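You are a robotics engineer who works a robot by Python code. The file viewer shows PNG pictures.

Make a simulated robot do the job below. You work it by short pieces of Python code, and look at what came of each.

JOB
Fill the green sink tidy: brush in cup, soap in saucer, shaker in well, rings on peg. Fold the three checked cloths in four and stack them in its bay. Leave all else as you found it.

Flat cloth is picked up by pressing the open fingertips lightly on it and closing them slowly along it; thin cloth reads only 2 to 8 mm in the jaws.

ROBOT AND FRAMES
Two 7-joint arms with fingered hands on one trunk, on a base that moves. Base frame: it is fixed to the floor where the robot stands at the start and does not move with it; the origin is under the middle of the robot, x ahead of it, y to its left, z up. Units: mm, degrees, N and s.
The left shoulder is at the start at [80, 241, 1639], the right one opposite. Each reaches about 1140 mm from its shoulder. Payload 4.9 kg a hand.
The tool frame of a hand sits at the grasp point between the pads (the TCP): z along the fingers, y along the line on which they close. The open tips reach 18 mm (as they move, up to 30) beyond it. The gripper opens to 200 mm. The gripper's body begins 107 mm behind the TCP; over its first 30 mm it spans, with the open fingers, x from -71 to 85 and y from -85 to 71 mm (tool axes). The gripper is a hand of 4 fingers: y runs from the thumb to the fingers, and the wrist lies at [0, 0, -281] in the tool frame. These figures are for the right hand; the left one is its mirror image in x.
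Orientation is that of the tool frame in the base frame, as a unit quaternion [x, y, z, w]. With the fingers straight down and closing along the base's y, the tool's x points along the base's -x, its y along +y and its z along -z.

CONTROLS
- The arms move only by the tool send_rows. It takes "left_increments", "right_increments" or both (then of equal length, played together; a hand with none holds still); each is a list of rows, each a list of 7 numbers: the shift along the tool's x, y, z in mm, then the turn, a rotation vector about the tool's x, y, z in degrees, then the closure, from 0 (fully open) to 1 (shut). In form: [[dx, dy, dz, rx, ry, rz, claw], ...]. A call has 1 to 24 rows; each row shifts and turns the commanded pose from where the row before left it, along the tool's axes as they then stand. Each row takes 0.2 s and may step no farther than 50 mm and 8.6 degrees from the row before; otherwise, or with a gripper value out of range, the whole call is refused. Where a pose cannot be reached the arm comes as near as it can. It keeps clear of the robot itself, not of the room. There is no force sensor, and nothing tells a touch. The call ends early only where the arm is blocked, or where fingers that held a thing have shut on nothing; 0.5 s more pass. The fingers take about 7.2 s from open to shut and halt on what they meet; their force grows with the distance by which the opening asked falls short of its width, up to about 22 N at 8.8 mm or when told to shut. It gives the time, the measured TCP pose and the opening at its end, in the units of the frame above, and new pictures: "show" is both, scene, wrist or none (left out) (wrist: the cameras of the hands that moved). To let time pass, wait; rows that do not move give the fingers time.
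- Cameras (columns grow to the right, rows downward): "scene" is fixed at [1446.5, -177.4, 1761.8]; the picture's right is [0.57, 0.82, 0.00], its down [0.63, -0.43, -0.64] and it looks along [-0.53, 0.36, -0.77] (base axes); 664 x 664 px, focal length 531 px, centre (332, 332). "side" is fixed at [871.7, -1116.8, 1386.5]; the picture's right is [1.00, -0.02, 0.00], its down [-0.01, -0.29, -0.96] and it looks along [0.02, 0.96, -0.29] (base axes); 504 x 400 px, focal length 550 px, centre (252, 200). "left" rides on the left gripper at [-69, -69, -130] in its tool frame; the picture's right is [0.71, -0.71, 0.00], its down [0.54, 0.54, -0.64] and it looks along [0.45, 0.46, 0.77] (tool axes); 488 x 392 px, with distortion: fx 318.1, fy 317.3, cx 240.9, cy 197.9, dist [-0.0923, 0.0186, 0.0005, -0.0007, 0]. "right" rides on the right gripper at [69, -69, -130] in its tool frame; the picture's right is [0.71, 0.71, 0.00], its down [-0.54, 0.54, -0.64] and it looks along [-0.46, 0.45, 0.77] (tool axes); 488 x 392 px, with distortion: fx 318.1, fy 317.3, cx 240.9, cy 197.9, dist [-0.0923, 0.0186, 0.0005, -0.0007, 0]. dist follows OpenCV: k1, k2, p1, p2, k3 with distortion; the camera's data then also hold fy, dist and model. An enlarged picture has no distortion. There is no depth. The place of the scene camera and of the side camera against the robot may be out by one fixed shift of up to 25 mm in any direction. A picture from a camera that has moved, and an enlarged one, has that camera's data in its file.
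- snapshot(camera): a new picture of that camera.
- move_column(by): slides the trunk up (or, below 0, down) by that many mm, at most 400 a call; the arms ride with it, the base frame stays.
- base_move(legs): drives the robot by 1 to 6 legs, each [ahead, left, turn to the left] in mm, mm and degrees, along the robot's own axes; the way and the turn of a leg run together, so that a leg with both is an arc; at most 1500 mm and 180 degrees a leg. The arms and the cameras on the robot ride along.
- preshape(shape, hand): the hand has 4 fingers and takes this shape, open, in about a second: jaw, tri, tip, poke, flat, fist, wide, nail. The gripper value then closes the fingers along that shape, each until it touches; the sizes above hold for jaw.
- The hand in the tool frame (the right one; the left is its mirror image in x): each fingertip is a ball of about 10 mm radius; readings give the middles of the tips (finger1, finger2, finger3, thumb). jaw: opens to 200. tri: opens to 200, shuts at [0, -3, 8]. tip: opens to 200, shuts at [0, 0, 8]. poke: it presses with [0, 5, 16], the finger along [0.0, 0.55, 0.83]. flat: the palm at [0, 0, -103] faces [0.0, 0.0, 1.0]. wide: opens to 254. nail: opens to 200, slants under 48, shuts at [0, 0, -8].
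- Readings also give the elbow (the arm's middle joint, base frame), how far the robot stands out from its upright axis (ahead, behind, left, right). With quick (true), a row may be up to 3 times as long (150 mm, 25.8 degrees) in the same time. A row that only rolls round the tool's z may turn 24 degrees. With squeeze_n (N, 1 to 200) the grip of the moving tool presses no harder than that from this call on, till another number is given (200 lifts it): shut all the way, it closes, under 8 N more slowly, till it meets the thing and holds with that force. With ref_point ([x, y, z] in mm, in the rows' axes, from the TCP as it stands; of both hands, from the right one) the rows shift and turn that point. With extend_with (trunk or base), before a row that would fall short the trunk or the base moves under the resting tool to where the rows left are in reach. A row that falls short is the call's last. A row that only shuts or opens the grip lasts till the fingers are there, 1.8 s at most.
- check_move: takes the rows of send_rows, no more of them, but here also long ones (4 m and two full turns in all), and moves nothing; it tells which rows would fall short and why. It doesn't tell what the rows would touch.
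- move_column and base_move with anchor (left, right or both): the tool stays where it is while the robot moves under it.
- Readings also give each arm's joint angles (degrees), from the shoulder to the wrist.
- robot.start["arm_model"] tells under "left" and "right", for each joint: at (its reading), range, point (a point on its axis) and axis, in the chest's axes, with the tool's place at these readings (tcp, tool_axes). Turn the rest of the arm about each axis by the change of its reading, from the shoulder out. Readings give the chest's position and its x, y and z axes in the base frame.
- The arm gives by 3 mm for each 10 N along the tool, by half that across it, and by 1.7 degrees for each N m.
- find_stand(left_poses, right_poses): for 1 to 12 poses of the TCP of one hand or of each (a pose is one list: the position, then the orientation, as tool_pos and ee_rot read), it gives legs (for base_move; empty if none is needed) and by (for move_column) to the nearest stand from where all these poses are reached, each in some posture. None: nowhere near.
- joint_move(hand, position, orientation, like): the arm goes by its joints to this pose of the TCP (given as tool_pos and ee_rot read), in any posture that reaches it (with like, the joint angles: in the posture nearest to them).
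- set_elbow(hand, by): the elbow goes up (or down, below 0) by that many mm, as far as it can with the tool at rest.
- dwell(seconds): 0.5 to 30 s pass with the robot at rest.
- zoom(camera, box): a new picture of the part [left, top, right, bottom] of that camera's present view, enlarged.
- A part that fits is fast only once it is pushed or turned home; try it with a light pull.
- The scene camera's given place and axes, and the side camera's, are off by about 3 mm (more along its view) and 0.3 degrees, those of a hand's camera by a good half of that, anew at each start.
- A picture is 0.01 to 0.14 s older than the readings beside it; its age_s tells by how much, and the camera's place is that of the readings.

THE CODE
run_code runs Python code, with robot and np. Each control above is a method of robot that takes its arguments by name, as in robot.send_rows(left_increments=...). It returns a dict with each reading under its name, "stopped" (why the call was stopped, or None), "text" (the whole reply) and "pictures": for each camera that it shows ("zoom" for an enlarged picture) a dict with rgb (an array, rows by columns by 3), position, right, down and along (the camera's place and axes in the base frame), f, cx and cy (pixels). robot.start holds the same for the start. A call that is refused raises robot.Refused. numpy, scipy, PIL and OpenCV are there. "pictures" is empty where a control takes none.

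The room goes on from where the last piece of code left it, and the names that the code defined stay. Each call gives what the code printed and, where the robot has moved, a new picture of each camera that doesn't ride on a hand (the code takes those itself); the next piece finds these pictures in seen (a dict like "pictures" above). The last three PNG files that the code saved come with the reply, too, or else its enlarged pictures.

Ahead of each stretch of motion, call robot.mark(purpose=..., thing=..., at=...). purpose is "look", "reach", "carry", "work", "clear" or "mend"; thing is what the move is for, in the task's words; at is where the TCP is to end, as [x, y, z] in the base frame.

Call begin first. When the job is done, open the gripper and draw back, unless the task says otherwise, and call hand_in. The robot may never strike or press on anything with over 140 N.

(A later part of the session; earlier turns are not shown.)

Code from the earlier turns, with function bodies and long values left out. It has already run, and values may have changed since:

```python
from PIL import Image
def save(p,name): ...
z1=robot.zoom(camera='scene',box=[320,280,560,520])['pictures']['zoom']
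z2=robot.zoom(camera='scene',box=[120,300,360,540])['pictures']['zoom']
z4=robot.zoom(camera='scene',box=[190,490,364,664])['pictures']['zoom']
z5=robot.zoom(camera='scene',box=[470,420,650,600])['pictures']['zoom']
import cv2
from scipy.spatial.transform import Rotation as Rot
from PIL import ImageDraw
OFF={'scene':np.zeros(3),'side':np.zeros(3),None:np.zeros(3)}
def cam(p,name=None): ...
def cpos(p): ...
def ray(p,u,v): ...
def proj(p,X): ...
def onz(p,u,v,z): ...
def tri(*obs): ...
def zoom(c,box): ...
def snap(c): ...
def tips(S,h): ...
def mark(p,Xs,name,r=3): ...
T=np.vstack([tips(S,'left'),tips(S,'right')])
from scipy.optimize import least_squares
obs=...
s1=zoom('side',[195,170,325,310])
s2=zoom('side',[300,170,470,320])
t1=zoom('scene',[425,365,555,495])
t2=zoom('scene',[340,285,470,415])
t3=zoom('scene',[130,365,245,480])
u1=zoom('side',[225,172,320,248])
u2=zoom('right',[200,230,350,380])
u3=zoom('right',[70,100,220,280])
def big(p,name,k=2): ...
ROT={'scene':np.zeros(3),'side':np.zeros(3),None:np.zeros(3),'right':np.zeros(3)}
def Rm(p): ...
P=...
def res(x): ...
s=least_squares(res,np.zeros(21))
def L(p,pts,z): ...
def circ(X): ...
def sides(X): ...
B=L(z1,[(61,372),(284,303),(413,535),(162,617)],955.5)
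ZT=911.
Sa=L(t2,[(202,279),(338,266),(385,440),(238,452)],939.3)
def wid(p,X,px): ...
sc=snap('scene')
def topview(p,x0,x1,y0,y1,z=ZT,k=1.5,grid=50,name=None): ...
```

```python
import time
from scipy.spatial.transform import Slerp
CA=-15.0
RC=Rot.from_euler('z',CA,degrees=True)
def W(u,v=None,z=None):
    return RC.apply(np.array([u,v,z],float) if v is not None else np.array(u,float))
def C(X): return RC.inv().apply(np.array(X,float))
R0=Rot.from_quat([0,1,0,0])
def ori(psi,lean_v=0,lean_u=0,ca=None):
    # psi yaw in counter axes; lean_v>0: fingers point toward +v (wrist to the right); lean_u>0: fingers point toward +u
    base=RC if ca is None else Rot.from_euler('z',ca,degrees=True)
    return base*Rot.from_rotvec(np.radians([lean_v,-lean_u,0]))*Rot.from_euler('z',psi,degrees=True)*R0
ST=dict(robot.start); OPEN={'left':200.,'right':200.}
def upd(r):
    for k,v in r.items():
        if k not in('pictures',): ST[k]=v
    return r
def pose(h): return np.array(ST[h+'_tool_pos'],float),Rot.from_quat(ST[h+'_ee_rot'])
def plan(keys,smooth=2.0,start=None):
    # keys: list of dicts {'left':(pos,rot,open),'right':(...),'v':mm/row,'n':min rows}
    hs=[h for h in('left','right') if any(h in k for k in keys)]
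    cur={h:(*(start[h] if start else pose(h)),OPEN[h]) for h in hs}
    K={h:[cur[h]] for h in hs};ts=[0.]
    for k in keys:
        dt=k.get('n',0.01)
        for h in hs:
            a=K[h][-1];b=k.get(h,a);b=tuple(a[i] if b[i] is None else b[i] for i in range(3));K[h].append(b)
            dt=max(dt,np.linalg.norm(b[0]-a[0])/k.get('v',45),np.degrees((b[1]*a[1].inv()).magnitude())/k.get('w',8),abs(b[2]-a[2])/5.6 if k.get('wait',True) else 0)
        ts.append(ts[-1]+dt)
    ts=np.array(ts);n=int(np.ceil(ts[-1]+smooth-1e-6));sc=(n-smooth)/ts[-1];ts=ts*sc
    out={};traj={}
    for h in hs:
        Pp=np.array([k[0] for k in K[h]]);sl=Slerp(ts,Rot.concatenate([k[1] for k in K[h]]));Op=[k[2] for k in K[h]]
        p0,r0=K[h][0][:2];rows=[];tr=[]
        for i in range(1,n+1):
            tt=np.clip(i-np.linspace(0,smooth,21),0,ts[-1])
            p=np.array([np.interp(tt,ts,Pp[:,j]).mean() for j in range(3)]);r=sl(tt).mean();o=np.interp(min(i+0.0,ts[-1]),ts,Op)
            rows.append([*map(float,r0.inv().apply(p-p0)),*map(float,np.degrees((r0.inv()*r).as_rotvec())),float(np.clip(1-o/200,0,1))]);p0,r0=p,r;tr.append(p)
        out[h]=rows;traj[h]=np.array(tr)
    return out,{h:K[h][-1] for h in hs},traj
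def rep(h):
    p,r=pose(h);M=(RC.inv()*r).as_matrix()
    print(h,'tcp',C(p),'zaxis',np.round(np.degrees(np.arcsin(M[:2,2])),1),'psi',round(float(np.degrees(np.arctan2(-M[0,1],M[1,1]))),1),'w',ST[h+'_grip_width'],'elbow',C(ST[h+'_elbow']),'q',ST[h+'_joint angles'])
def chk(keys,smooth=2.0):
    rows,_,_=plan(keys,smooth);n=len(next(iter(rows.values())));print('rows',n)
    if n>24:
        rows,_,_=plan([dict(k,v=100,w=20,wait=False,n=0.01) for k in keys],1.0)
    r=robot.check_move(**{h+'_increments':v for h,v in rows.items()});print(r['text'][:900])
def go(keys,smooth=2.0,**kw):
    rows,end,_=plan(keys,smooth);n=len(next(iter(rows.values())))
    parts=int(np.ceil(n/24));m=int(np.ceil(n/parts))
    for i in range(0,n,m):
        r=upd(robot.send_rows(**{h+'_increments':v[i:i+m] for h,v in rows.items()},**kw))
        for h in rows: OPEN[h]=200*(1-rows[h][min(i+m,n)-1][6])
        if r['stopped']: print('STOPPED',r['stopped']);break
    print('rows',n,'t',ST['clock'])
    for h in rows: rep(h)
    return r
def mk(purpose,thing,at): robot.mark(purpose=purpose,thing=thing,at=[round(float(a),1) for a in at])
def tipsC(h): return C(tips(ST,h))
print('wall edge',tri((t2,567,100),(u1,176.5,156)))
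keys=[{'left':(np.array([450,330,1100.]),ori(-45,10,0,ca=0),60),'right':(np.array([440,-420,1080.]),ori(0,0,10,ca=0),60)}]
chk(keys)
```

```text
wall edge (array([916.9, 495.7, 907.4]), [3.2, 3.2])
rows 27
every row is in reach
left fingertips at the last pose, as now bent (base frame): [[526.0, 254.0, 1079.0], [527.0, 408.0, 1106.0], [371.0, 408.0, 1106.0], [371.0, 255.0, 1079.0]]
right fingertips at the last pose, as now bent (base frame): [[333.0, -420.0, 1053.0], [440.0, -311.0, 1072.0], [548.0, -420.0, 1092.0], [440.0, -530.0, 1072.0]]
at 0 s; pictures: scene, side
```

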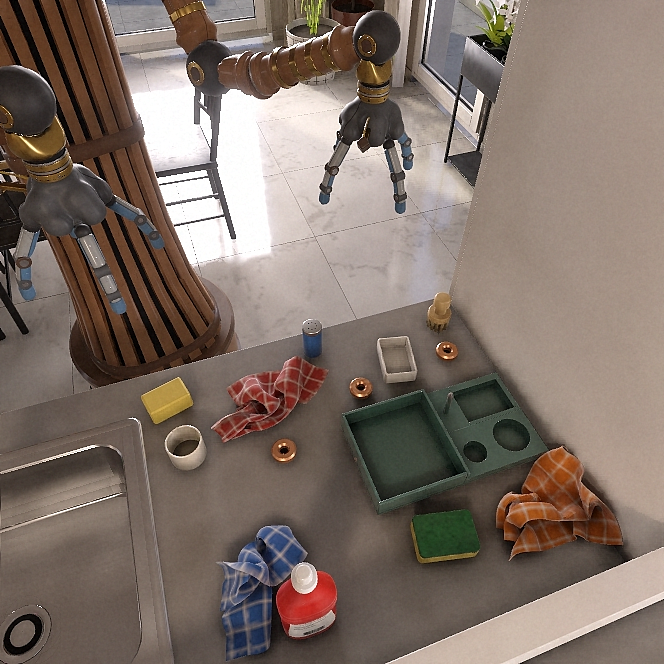

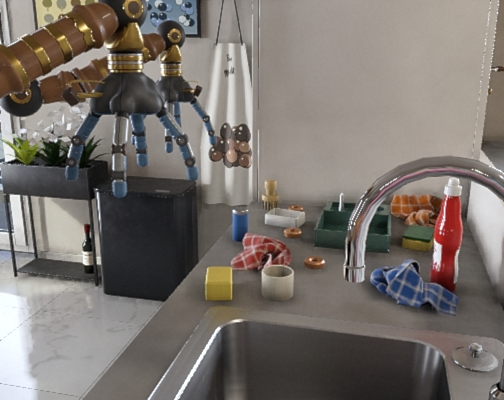

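```python
mk('reach','brush',[450,330,1100])
keys=[{'left':(np.array([450,330,1100.]),ori(-45,10,0,ca=0),80),'right':(np.array([440,-420,1080.]),ori(0,0,10,ca=0),80)}]
r=go(keys)
print(r['text'])
```

```text
rows 24 t 5.9
left tcp [ 347.9  434.2 1100.9] zaxis [-2.6  9.5] psi -30.2 w 80.0 elbow [ 106.6   92.8 1230. ] q [-87.3, 25.6, 110.3, 128.1, -35.1, -109.7, 4.5]
right tcp [ 533.  -292.6 1079.9] zaxis [9.6 2.8] psi 14.9 w 80.0 elbow [ 222.1 -612.4 1454. ] q [98.3, 68.4, -122.9, 127.9, 45.7, -72.3, -48.9]
clock: 5.9
left_tool_pos: [448.4, 329.4, 1100.9]
left_ee_rot: [0.379, 0.921, 0.079, -0.033]
left_grip_width: 80.0
left_shape: jaw
left_fingertips: [[-48.5, 1.3, 8.1], [0.0, 48.6, 8.8], [49.0, 0.2, 7.9], [0.5, -48.7, 8.1]]
left_joint angles: [-87.3, 25.6, 110.3, 128.1, -35.1, -109.7, 4.5]
left_elbow: [127.0, 62.0, 1230.0]
right_tool_pos: [439.1, -420.6, 1079.9]
right_ee_rot: [0.001, 0.996, 0.002, 0.087]
right_grip_width: 80.0
right_shape: jaw
right_fingertips: [[48.9, -0.2, 8.3], [-0.8, 49.1, 8.1], [-48.2, -0.2, 7.7], [-0.5, -50.1, 7.9]]
right_joint angles: [98.3, 68.4, -122.9, 127.9, 45.7, -72.3, -48.9]
right_elbow: [56.0, -649.0, 1454.0]
left joints allow a turn about the tool's z of: [180.0, -240.0]
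right joints allow a turn about the tool's z of: [230.0, -160.0]
trunk travel left (down, up): [-657.0, 183.0]
robot x, y, heading: [3.6, 0.0, -0.0]
stands out: [530.0, 300.0, 400.0, 740.0]
chest position: [3.6, -3.4, 1639.7]
chest axes: [[1.0, 0.0, -0.0022], [0.0, 1.0, 0.0021], [0.0022, -0.0021, 1.0]]
at 6 s; pictures: scene, side
```

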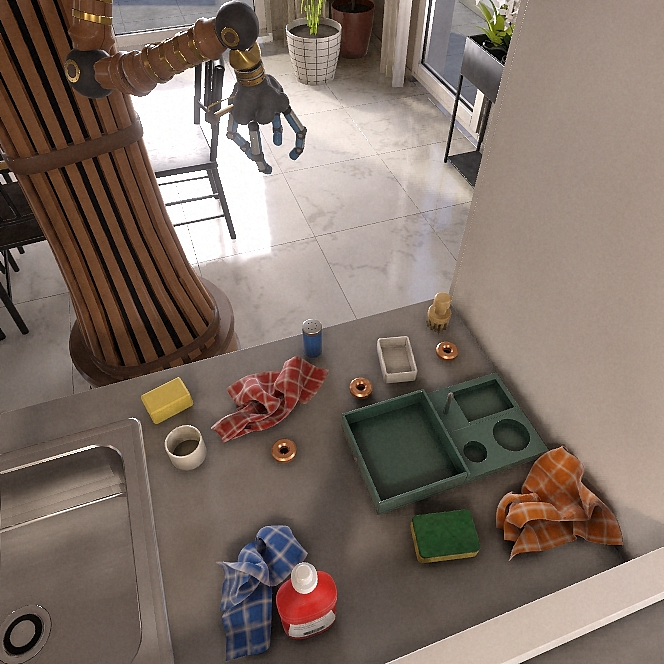

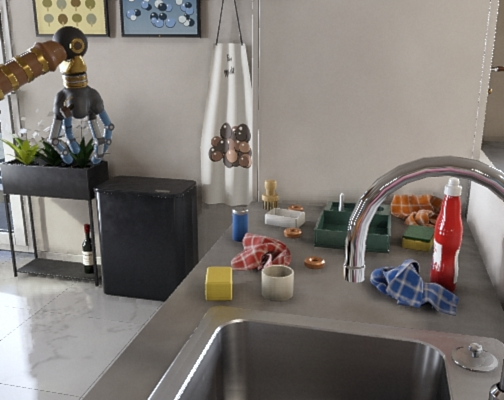

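```python
h1=zoom('scene',[195,45,335,185]);h2=zoom('side',[10,55,150,175])
T2=tips(ST,'left');p,r=pose('left')
extra=[p+r.apply([0,0,-z]) for z in (0,50,100,150,200,281)]
mark(h1,list(T2)+extra,'a.png')
h2b=dict(h2);h2b['rgb']=np.array(Image.fromarray(h2['rgb']).resize((1008,800),Image.BICUBIC));h2b['f']*=2;h2b['cx']*=2;h2b['cy']*=2
mark(h2b,list(T2)+extra,'b.png');print(proj(h2b,extra),wid(h2b,p,1),wid(h1,p,1))
print(robot.send_rows.__doc__, robot.base_move.__doc__)
```

```text
[[534.9 636.9]
 [518.7 517.3]
 [502.1 393.9]
 [484.9 266.5]
 [467.1 134.9]
 [437.1 -87.5]] 0.3970279508987578 0.48331770943446906
None None
at 6 s; pictures: a.png, b.png
```

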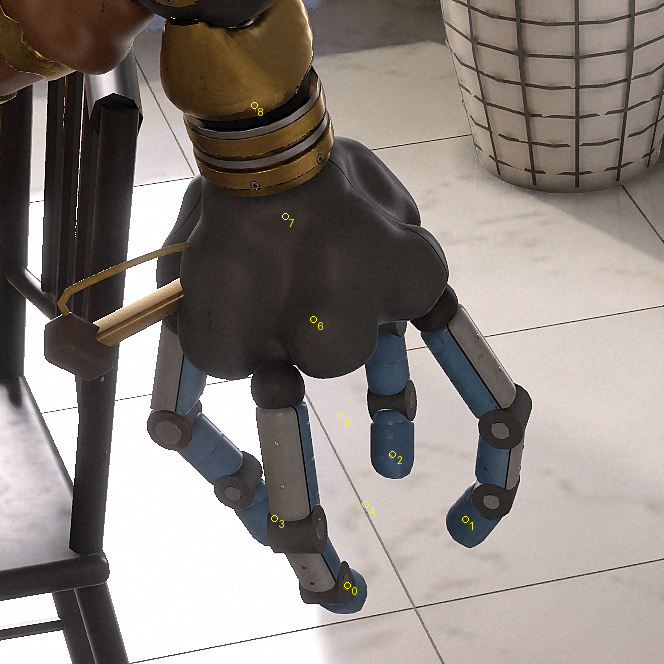

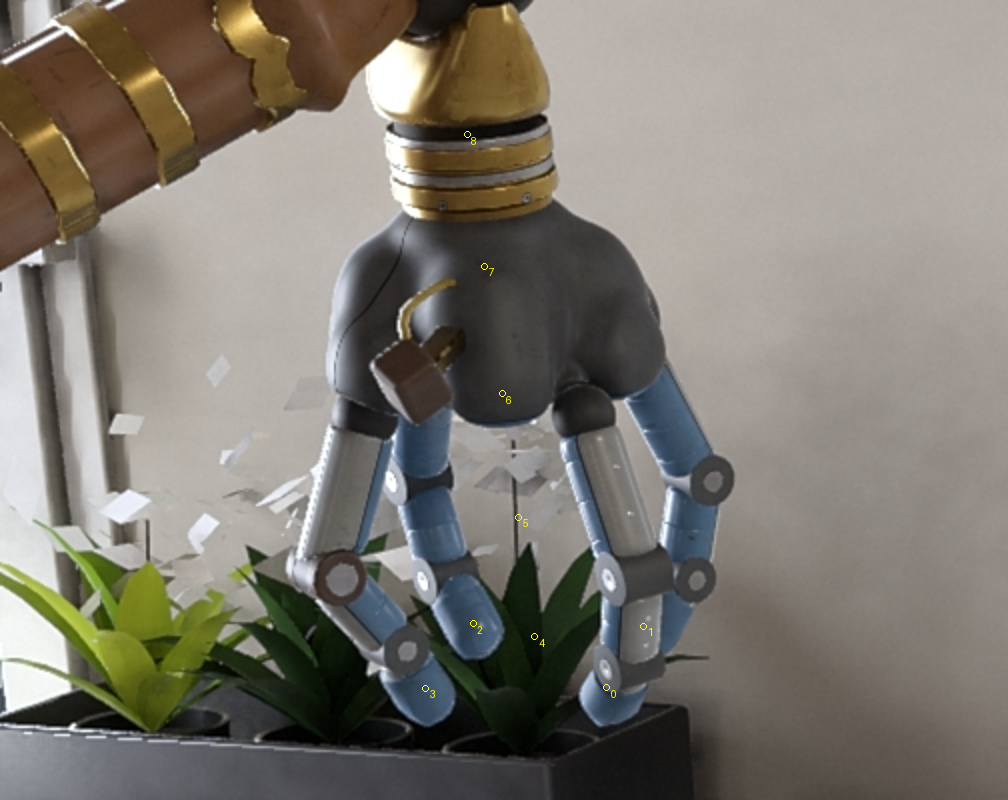

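```python
def toT(X,h='left'):
    p,r=pose(h);return r.inv().apply(X-p)
for n,a,b in [('f2 k1',(500,430),(712,480)),('f2 k2',(491,501),(695,579)),('th k1',(169,428),(342,577)),('th k2',(232,492),(405,650)),('f1 base',(277,383),(583,410)),('cam',(80,345),(410,380))]:
    X,e=tri((h1,*a),(h2b,*b));print(n,toT(X),e)
print('palm halfwidth',(665-328)/2*0.397,(448-157)/2*.483)
```

```text
f2 k1 [-11.9  80.  -49.3] [0.4, 0.4]
f2 k2 [-11.1  67.7 -10. ] [0.3, 0.3]
th k1 [-11.3 -81.6 -50.8] [1.3, 1.3]
th k2 [-11.  -60.7 -15.2] [0.8, 0.8]
f1 base [ -57.9    0.3 -107.4] [0.7, 0.7]
cam [ -75.3  -75.6 -139.6] [0.8, 0.8]
palm halfwidth 66.89450000000001 70.2765
at 6 s; pictures: none, as the robot has not moved
```

```python
mk('reach','brush',W(820,570,1100))
r=upd(robot.base_move(legs=[[396,190,-15]]));print(r['stopped'],ST['robot x, y, heading'],C([*ST['robot x, y, heading'][:2],0]));rep('left');rep('right')
pl=snap('left');big(pl,'a.png')
```

```text
stopped in leg 1: the robot was blocked (the scanner: something stands in the base's way); the commanded pose is now the measured one [254.8, 97.7, -9.4] [220.8 160.3   0. ]
left tcp [ 633.6  530.1 1100.9] zaxis [-1. 10.] psi -40.0 w 80.0 elbow [ 340.3  233.  1230. ] q [-87.4, 25.5, 110.4, 128.1, -35.0, -109.7, 4.2]
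right tcp [ 698.2 -216.6 1080.3] zaxis [9.9 1.2] psi 5.7 w 80.0 elbow [ 340.4 -482.3 1454. ] q [98.2, 68.4, -122.9, 128.0, 45.6, -72.4, -48.8]
at 12 s; pictures: scene, side, a.png
```

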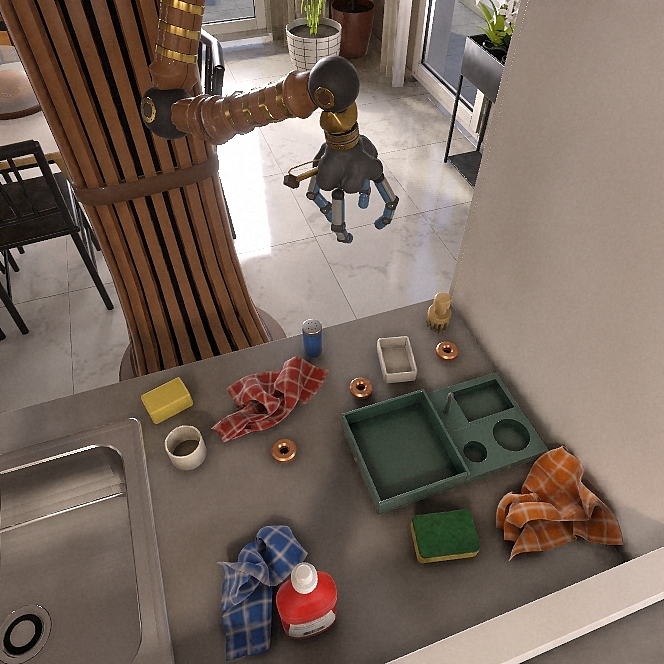

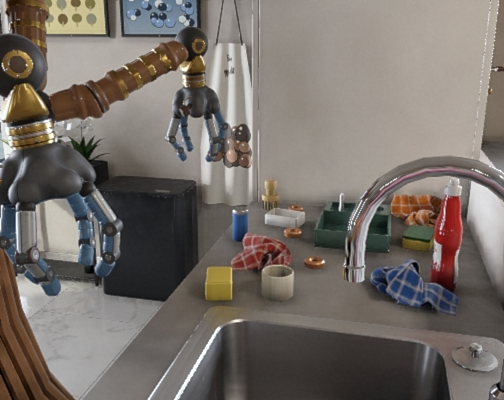

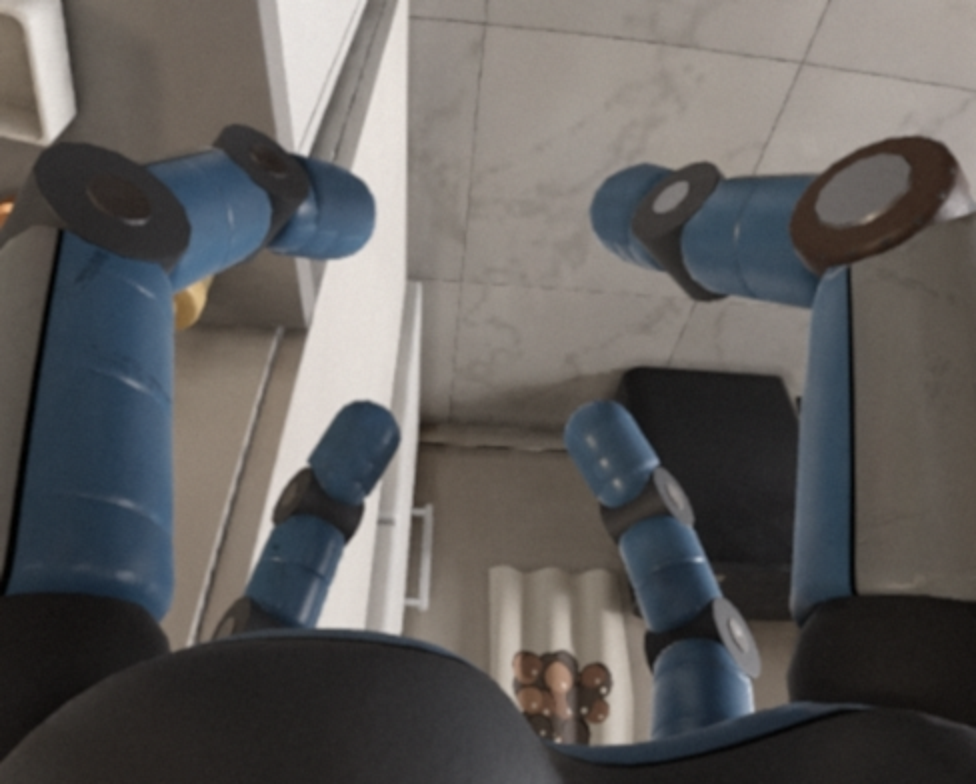

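```python
print(r['text'])
pr0=cam(robot.start['pictures']['right']);pl0=cam(robot.start['pictures']['left'])
print('mat',[C(onz(pr0,*q,0)) for q in[(308,133),(404,88),(370,0),(235,10)]],[C(onz(pl0,*q,0)) for q in[(249,68),(208,0),(375,0)]])
pr=snap('right');big(pr,'a.png');big(pr0,'b.png')
```

```text
clock: 12.5
left_tool_pos: [749.2, 348.1, 1100.9]
left_ee_rot: [0.456, 0.885, 0.083, -0.027]
left_grip_width: 80.0
left_shape: jaw
left_fingertips: [[-48.5, 1.3, 8.1], [0.0, 48.6, 8.8], [49.0, 0.2, 7.9], [0.5, -48.7, 8.1]]
left_joint angles: [-87.4, 25.5, 110.4, 128.1, -35.0, -109.7, 4.2]
left_elbow: [389.0, 137.0, 1230.0]
right_tool_pos: [618.4, -389.9, 1080.3]
right_ee_rot: [0.081, 0.993, -0.005, 0.087]
right_grip_width: 80.0
right_shape: jaw
right_fingertips: [[48.9, -0.2, 8.3], [-0.8, 49.1, 8.1], [-48.2, -0.2, 7.7], [-0.5, -50.1, 7.9]]
right_joint angles: [98.2, 68.4, -122.9, 128.0, 45.6, -72.4, -48.8]
right_elbow: [204.0, -554.0, 1454.0]
trunk travel left (down, up): [-658.0, 182.0]
robot x, y, heading: [254.8, 97.7, -9.4]
stands out: [520.0, 300.0, 400.0, 740.0]
chest position: [256.1, 91.7, 1639.7]
chest axes: [[0.9869, -0.1615, -0.0021], [0.1615, 0.9869, 0.002], [0.0018, -0.0023, 1.0]]
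stopped in leg 1: the robot was blocked (the scanner: something stands in the base's way); the commanded pose is now the measured one
mat [array([710.9, 711.2,   0. ]), array([269.7, 711.6,   0. ]), array([301.4, 319.6,   0. ]), array([742.5, 114. ,   0. ])] [array([265.6, 713.6,  -0. ]), array([541.9, 720.2,   0. ]), array([260.6, 214.6,   0. ])]
at 12 s; pictures: a.png, b.png
```

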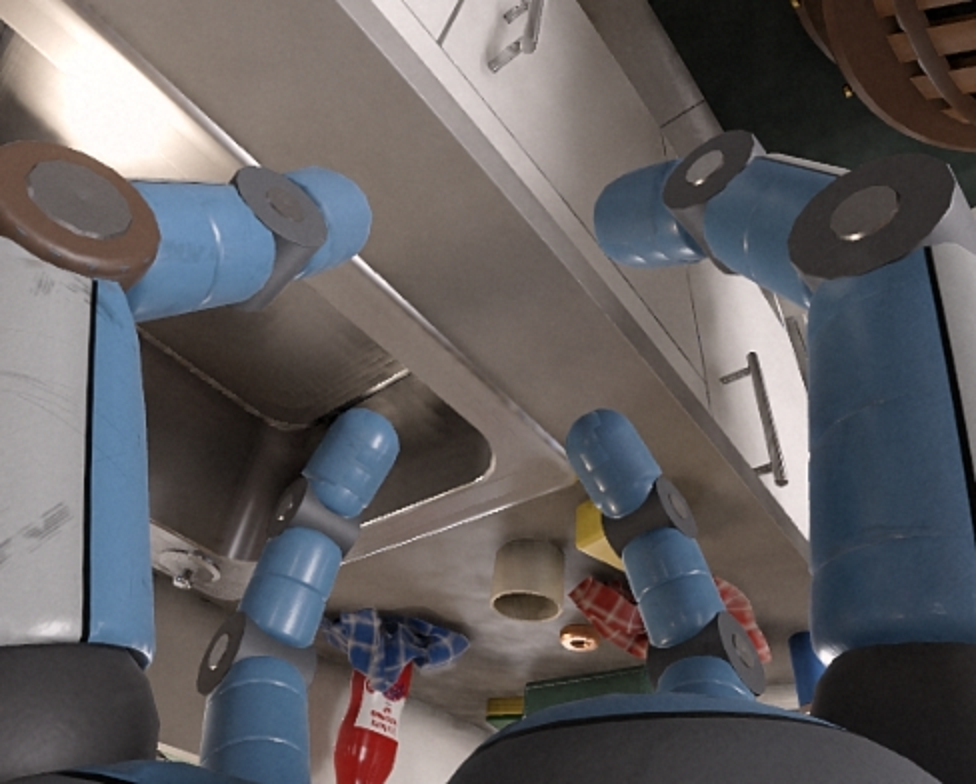

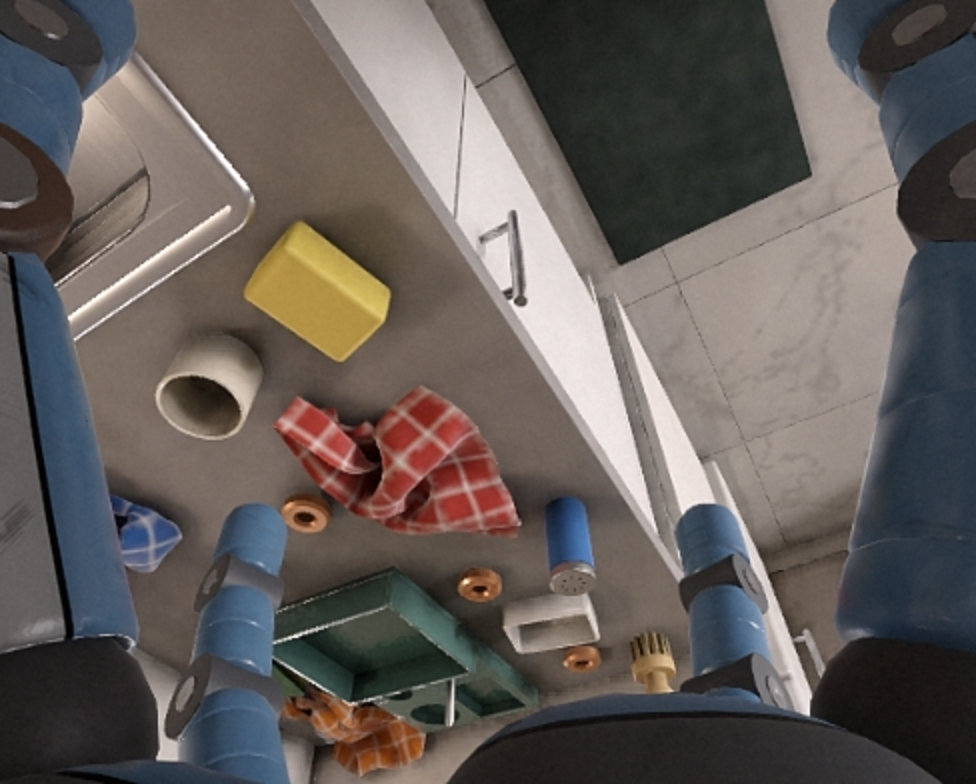

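```python
bc=C([*ST['robot x, y, heading'][:2],0])
for z in (50,150,250):
    print(z,[(C(onz(pr,u/2,v/2,z))[:2]-bc[:2]) for u,v in[(828,20),(850,92),(905,133),(960,148),(797,5)]])
print('handle',C(tri((pr,752/2,355/2),(pr0,513/2,212/2))[0]),tri((pr,752/2,355/2),(pr0,513/2,212/2))[1])
def P7(p,r): return [*map(float,p),*map(float,r.as_quat())]
Lp=[P7(W(805,658,985),ori(-45,18)),P7(W(936,108,960),ori(-45,16)),P7(W(1098,654,962),ori(-45,16)),P7(W(1106,578,985),ori(-45)),P7(W(1230,620,950),ori(-45,5,10)),P7(W(823,90,950),ori(-75))]
Rp=[P7(W(1150,150,940),ori(0)),P7(W(800,150,930),ori(0))]
print(robot.find_stand(left_poses=Lp,right_poses=Rp)['text'])
print(robot.find_stand(left_poses=Lp[:4])['text'])
```

```text
50 [array([262.8,  34.8]), array([274. , 167.7]), array([219., 293.]), array([146.3, 375.3]), array([293.9, -14.3])]
150 [array([274.4,  -8. ]), array([284.5, 113.3]), array([234.4, 227.7]), array([168. , 302.8]), array([302.7, -52.8])]
250 [array([285.9, -50.8]), array([295.1,  58.9]), array([249.7, 162.4]), array([189.7, 230.3]), array([311.5, -91.3])]
handle [735.  206.1 677.4] [0.4, 0.4]
legs: [[225.0, 75.0, 0.0], [0.0, 0.0, -15.0]]
by: -200.0
legs: [[225.0, 0.0, 0.0], [0.0, 0.0, -15.0]]
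by: 0.0
at 12 s; pictures: scene, side
```

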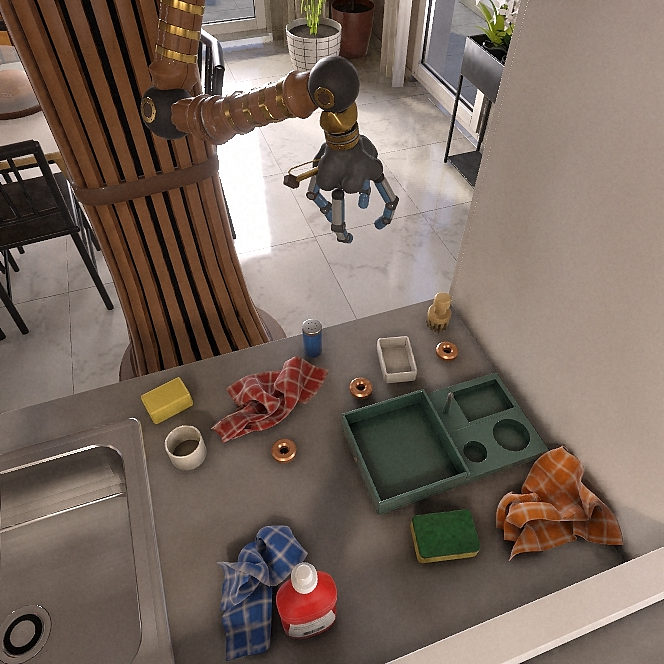

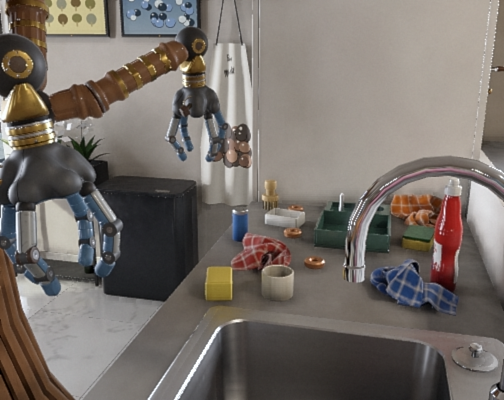

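```python
big(zoom('right',[290,0,488,130]),'a.png');save(zoom('scene',[0,200,330,420]),'b.png');big(zoom('side',[0,230,220,400]),'c.png')
print([C(onz(pr,u/2,v/2,0)) for u,v in[(650,0),(790,0),(745,130),(960,200)]])
```

```text
[array([700.7,  18.6,   0. ]), array([516.5, 151.5,   0. ]), array([671. , 316.6,   0. ]), array([381.7, 686.2,   0. ])]
at 12 s; pictures: a.png, b.png, c.png
```

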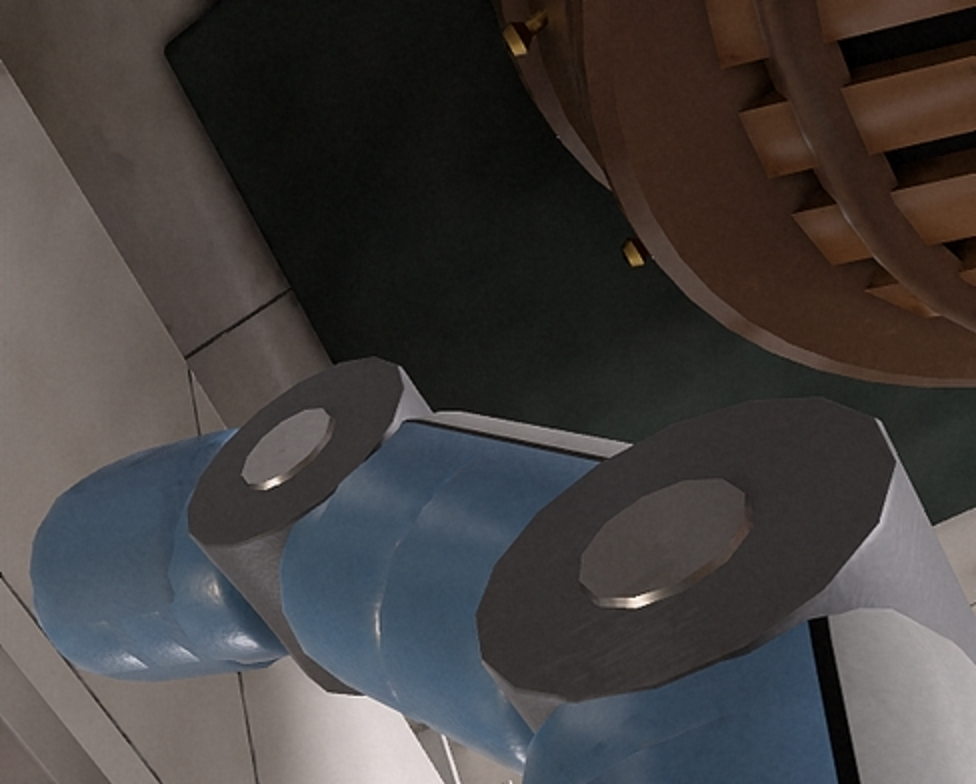

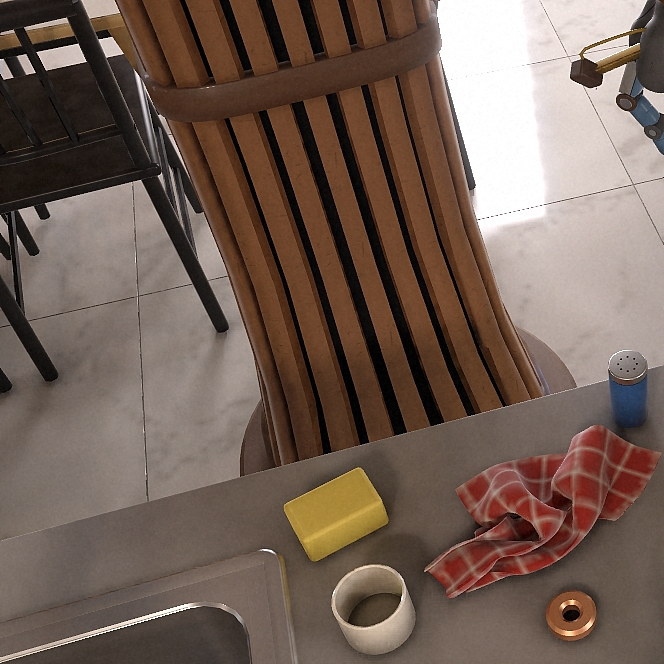

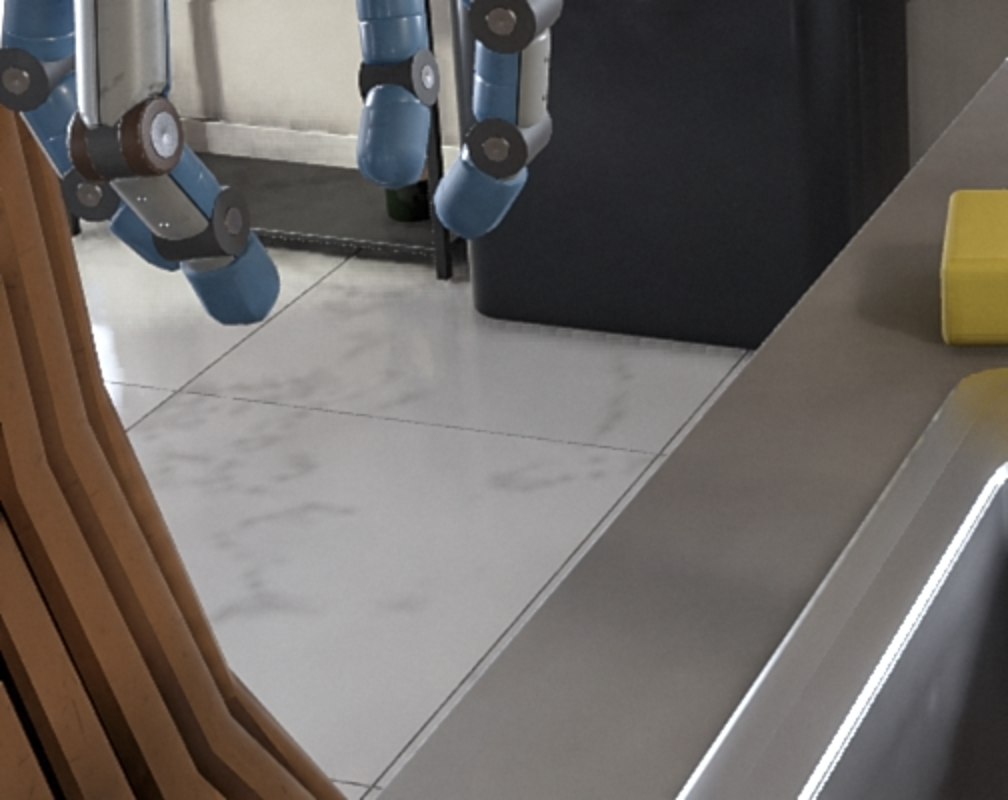

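```python
mk('reach','brush',W(810,570,1100))
r=upd(robot.base_move(legs=[[142,73,-5.6]]));print(r['stopped'],ST['clock'],ST['robot x, y, heading'],C([*ST['robot x, y, heading'][:2],0]));rep('left');rep('right')
```

```text
stopped in leg 1: the robot was blocked (the scanner: something stands in the base's way); the commanded pose is now the measured one 14.3 [254.8, 97.7, -9.4] [220.8 160.3   0. ]
left tcp [ 633.6  530.1 1100.9] zaxis [-1. 10.] psi -40.0 w 80.0 elbow [ 340.3  233.  1230. ] q [-87.4, 25.5, 110.4, 128.1, -35.0, -109.7, 4.2]
right tcp [ 698.2 -216.6 1080.3] zaxis [9.9 1.2] psi 5.7 w 80.0 elbow [ 340.4 -482.3 1454. ] q [98.2, 68.4, -122.9, 128.0, 45.6, -72.4, -48.8]
at 14 s; pictures: scene, side
```

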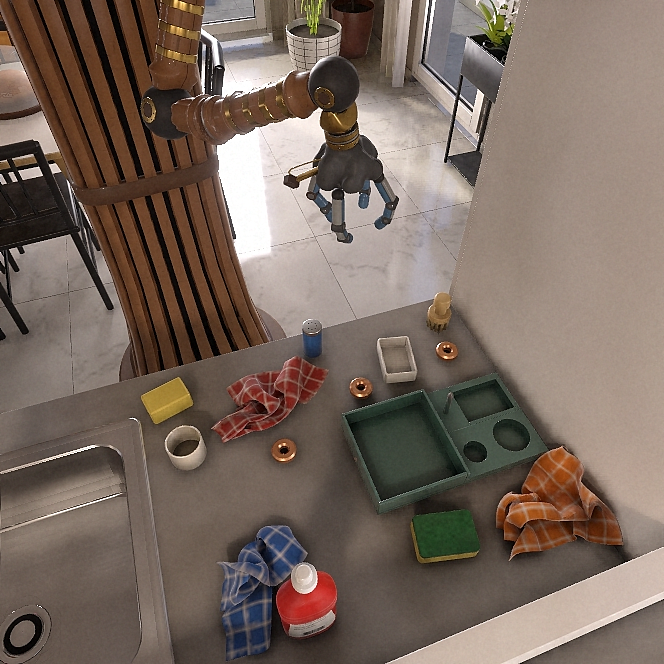

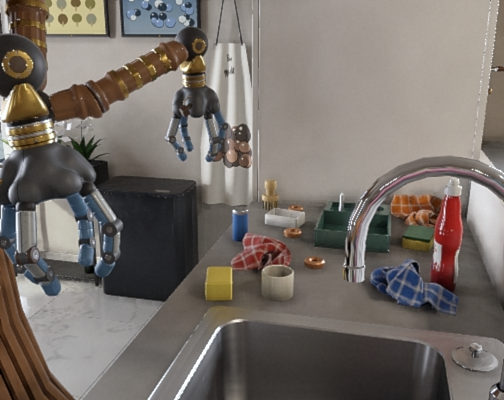

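```python
mk('reach','brush',W(690,570,1100))
d=Rot.from_euler('z',-(5.6-4.3),degrees=True).apply([-4,105,0]);print(d)
r=upd(robot.base_move(legs=[[float(d[0]),float(d[1]),-8.6]]));print(r['stopped'],ST['clock'],ST['robot x, y, heading'],C([*ST['robot x, y, heading'][:2],0]));rep('left');rep('right')
```

```text
[ -1.6 105.1   0. ]
stopped in leg 1: the robot was blocked (the scanner: something stands in the base's way); the commanded pose is now the measured one 17.5 [259.5, 134.4, -12.6] [215.9 197.    0. ]
left tcp [ 649.   546.2 1101. ] zaxis [-0.5 10. ] psi -43.2 w 80.0 elbow [ 340.4  267.2 1230. ] q [-87.1, 25.4, 110.1, 127.8, -34.9, -109.7, 4.2]
right tcp [ 671.9 -202.9 1080.4] zaxis [10.   0.6] psi 2.6 w 80.0 elbow [ 301.3 -448.3 1453. ] q [98.0, 68.3, -122.8, 127.9, 45.6, -72.5, -48.7]
at 17 s; pictures: scene, side
```

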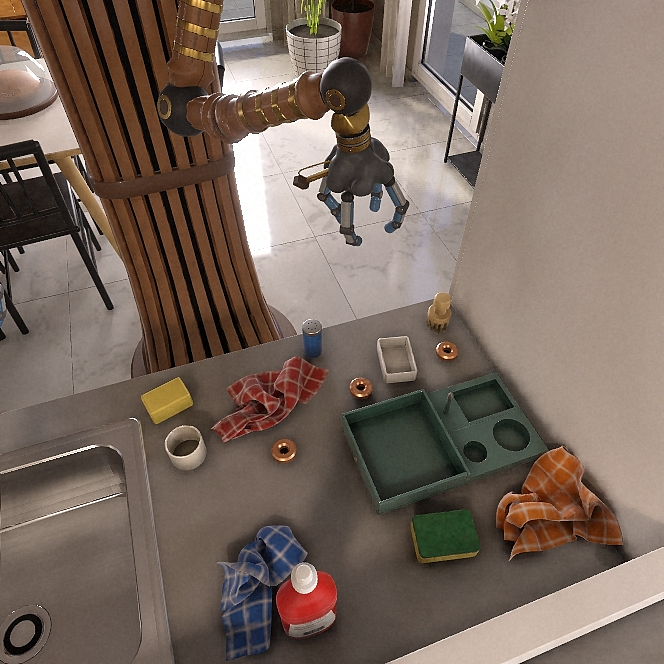

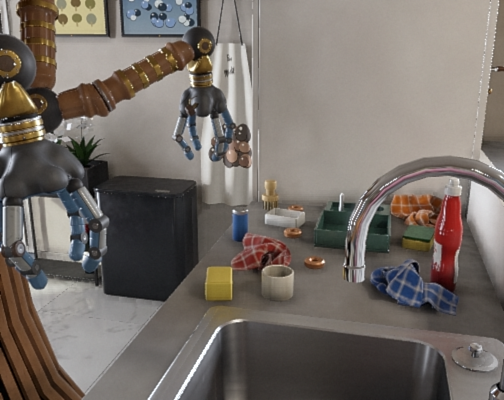

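```python
print(r['text'])
pl=snap('left');pr=snap('right');big(pl,'a.png');big(pr,'b.png')
for q in [(205,0),(205,70),(205,140),(175,0),(155,165),(140,165),(125,320),(130,0)]:
    print(q,C(onz(pl,*q,0)),C(onz(pl,*q,911)))
```

```text
clock: 17.5
left_tool_pos: [768.2, 359.6, 1101.0]
left_ee_rot: [0.481, 0.872, 0.084, -0.025]
left_grip_width: 80.0
left_shape: jaw
left_fingertips: [[-48.5, 1.3, 8.1], [0.0, 48.6, 8.8], [49.0, 0.2, 7.9], [0.5, -48.7, 8.1]]
left_joint angles: [-87.1, 25.4, 110.1, 127.8, -34.9, -109.7, 4.2]
left_elbow: [398.0, 170.0, 1230.0]
right_tool_pos: [596.5, -369.9, 1080.4]
right_ee_rot: [0.108, 0.99, -0.008, 0.087]
right_grip_width: 80.0
right_shape: jaw
right_fingertips: [[48.9, -0.2, 8.3], [-0.8, 49.1, 8.1], [-48.2, -0.2, 7.7], [-0.5, -50.1, 7.9]]
right_joint angles: [98.0, 68.3, -122.8, 127.9, 45.6, -72.5, -48.7]
right_elbow: [175.0, -511.0, 1453.0]
trunk travel left (down, up): [-658.0, 182.0]
robot x, y, heading: [259.5, 134.4, -12.6]
stands out: [520.0, 300.0, 400.0, 740.0]
chest position: [259.6, 130.2, 1639.8]
chest axes: [[0.9763, -0.2165, -0.001], [0.2165, 0.9763, 0.0028], [0.0004, -0.003, 1.0]]
stopped in leg 1: the robot was blocked (the scanner: something stands in the base's way); the commanded pose is now the measured one
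(205, 0) [762.1 804.7   0. ] [680.5 521.2 911. ]
(205, 70) [ 772.3 1070.    -0. ] [683. 587. 911.]
(205, 140) [ 787.8 1437.5    0. ] [686.9 678.2 911. ]
(175, 0) [866.5 807.2   0. ] [706.4 521.8 911. ]
(155, 165) [1061.5 1617.2    0. ] [754.8 722.8 911. ]
(140, 165) [1142.2 1619.7    0. ] [774.8 723.4 911. ]
(125, 320) [1835.1 4107.2    0. ] [ 946.7 1340.5  911. ]
(130, 0) [1024.4  809.3    0. ] [745.6 522.3 911. ]
at 17 s; pictures: a.png, b.png
```

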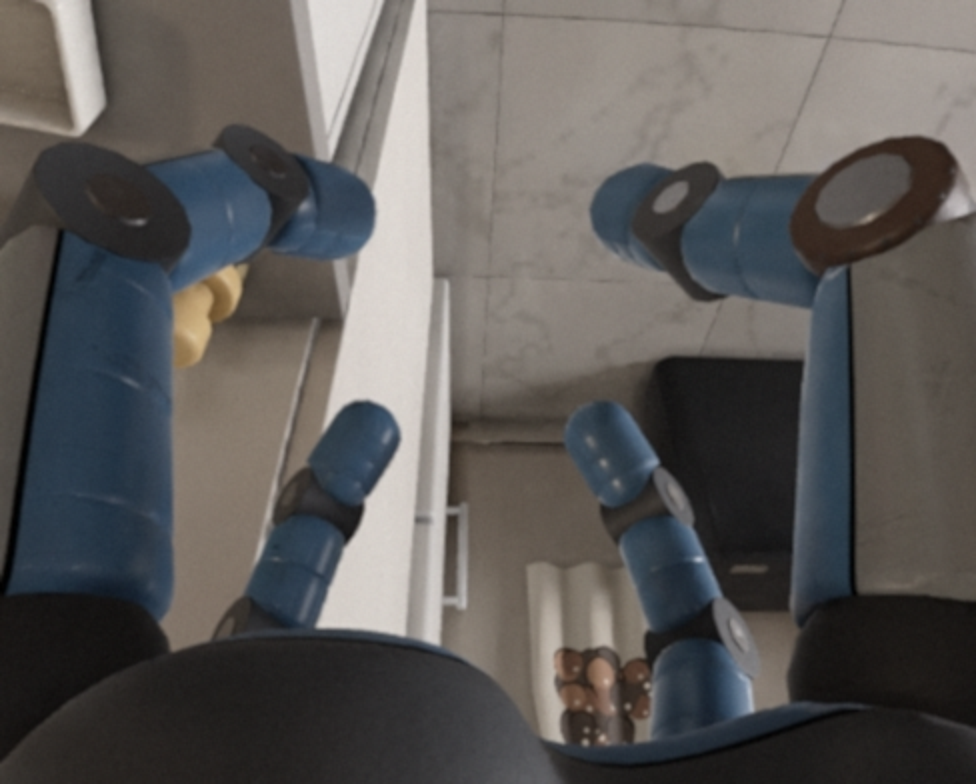

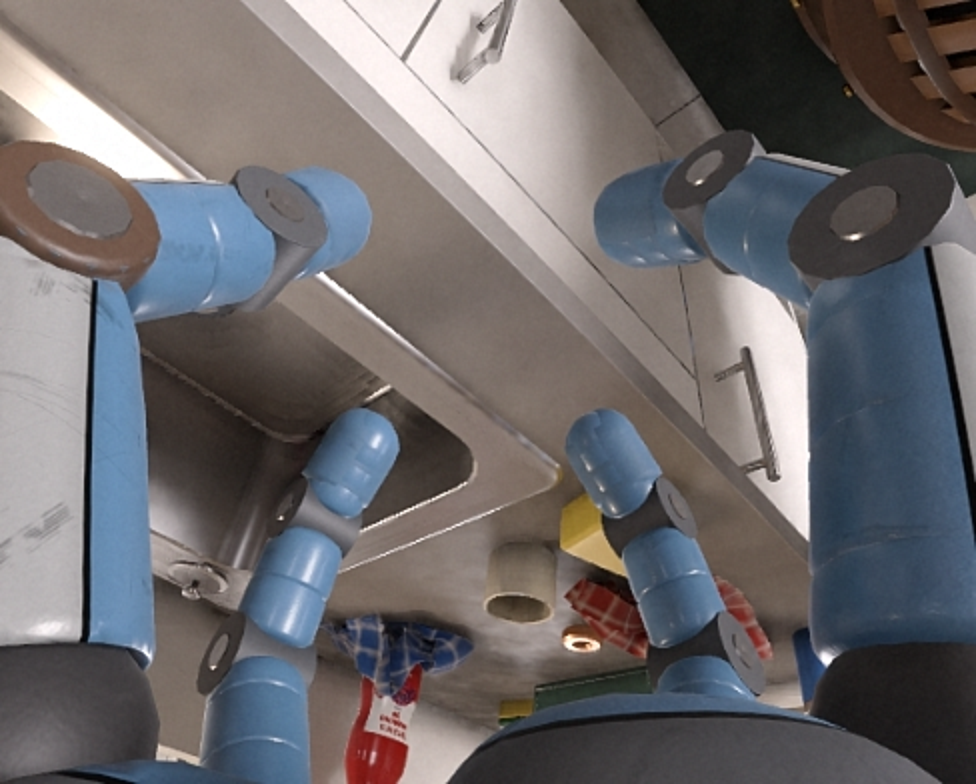

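```python
print(C([948.1,426.8,991.9]))
keys=[{'left':(W(805,654,1101),ori(-45,18),54),'v':35}]
chk(keys)
mk('reach','brush',W(805,657,988))
r=go(keys)
pl=snap('left');big(pl,'a.png');save(zoom('scene',[370,170,530,350]),'b.png')
```

```text
[805.3 657.6 991.9]
rows 8
every row is in reach
left fingertips at the last pose, as now bent (base frame): [[973.0, 385.0, 1082.0], [990.0, 449.0, 1104.0], [923.0, 467.0, 1104.0], [906.0, 403.0, 1082.0]]
rows 8 t 19.6
left tcp [ 805.2  654.1 1101. ] zaxis [ 0. 18.] psi -46.3 w 53.4 elbow [ 505.1  297.9 1276. ] q [-44.5, 34.5, 78.3, 103.3, -47.8, -94.3, -3.2]
at 20 s; pictures: scene, side, a.png, b.png
```

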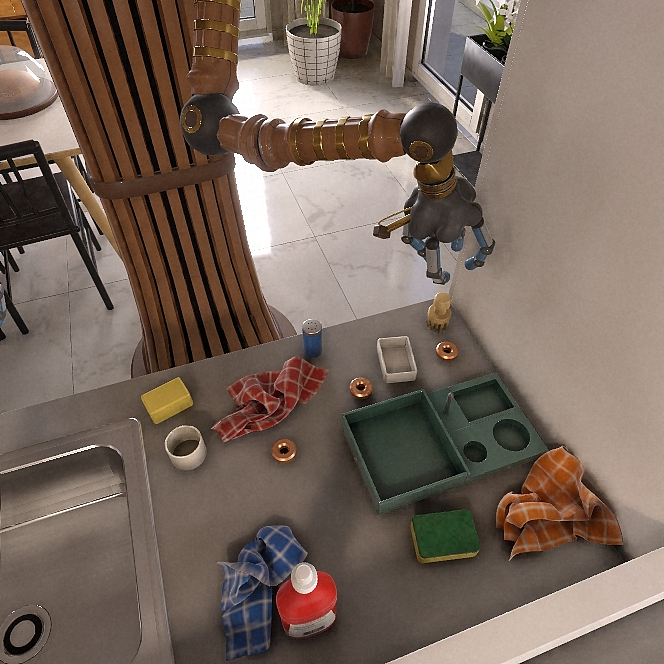

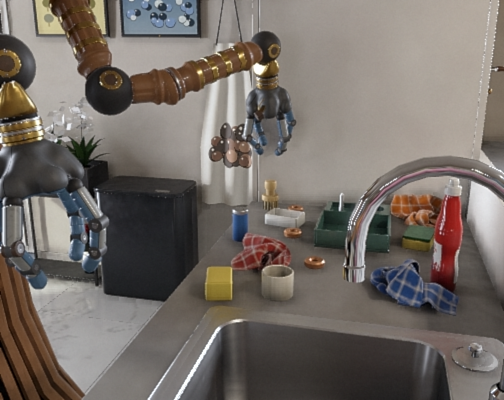

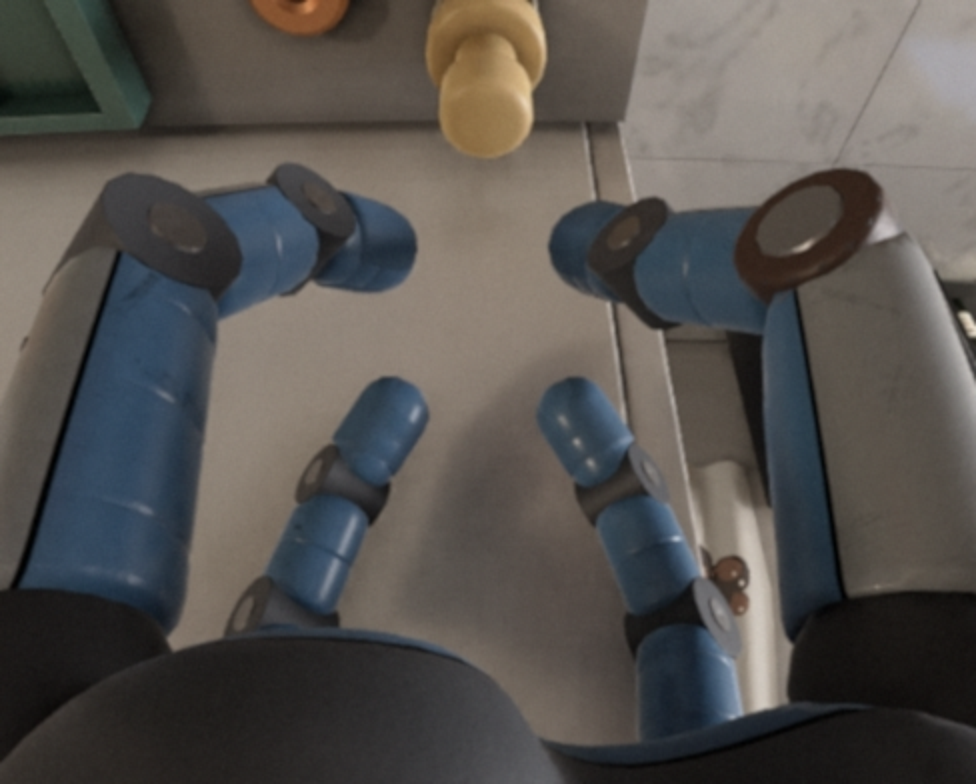

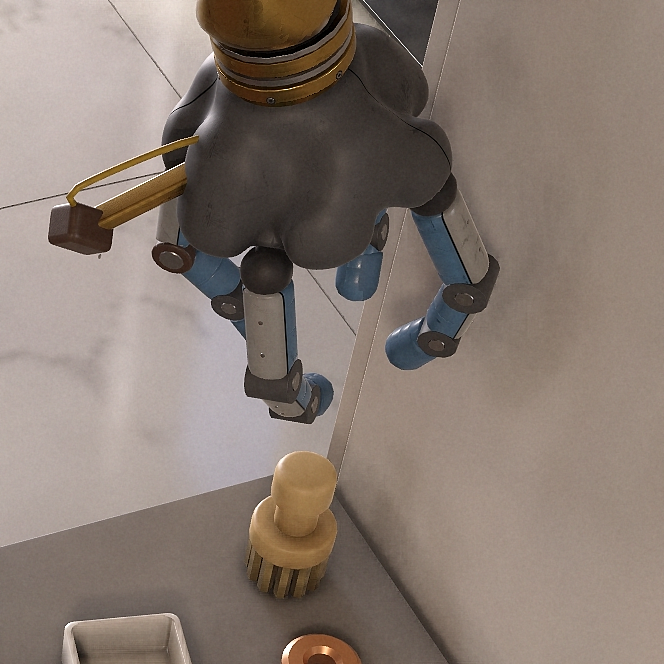

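```python
def up(p,k=2):
    q=dict(p);q['rgb']=np.array(Image.fromarray(p['rgb']).resize((p['rgb'].shape[1]*k,p['rgb'].shape[0]*k),Image.BICUBIC))
    for a in('f','fy','cx','cy'):
        if a in q:q[a]=q[a]*k
    return q
def circle(c,d,n=24): 
    a=np.linspace(0,2*np.pi,n+1);return np.c_[c[0]+d/2*np.cos(a),c[1]+d/2*np.sin(a),np.full(n+1,c[2])]
def ov(p,name,polys=(),balls=(),pts=(),col=(0,255,255)):
    im=Image.fromarray(p['rgb']);d=ImageDraw.Draw(im)
    for X in polys:
        uv=proj(p,X);d.line([tuple(a) for a in uv],fill=col,width=1)
    for X in balls:
        u,v=proj(p,X);r=10.3/wid(p,X,1);d.ellipse([u-r,v-r,u+r,v+r],outline=(255,255,0))
    for i,X in enumerate(pts):
        u,v=proj(p,X);d.ellipse([u-3,v-3,u+3,v+3],outline=(255,0,255));d.text((u+4,v),str(i),fill=(255,0,255))
    im.save(name);return im
brush=np.array([948.1,426.8,992.])
polys=[circle(brush+[0,0,-3],34),circle([*brush[:2],948],48),circle([1018.1,390.8,922],43.6),np.array([W(736,714,911),W(1000,714,911)]),np.array([W(736,714,911),W(736,600,911)]),np.array([[1080.3,281.2,934.5],[1118.4,422.7,934.5],[1287.7,378.9,934.5]])]
ov(up(pl),'a.png',polys,tips(ST,'left'))
ov(zoom('scene',[380,220,500,340]),'b.png',polys,tips(ST,'left'))
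ov(up(zoom('side',[220,120,330,210])),'c.png',polys,tips(ST,'left'))
```

```text
at 20 s; pictures: a.png, b.png, c.png
```

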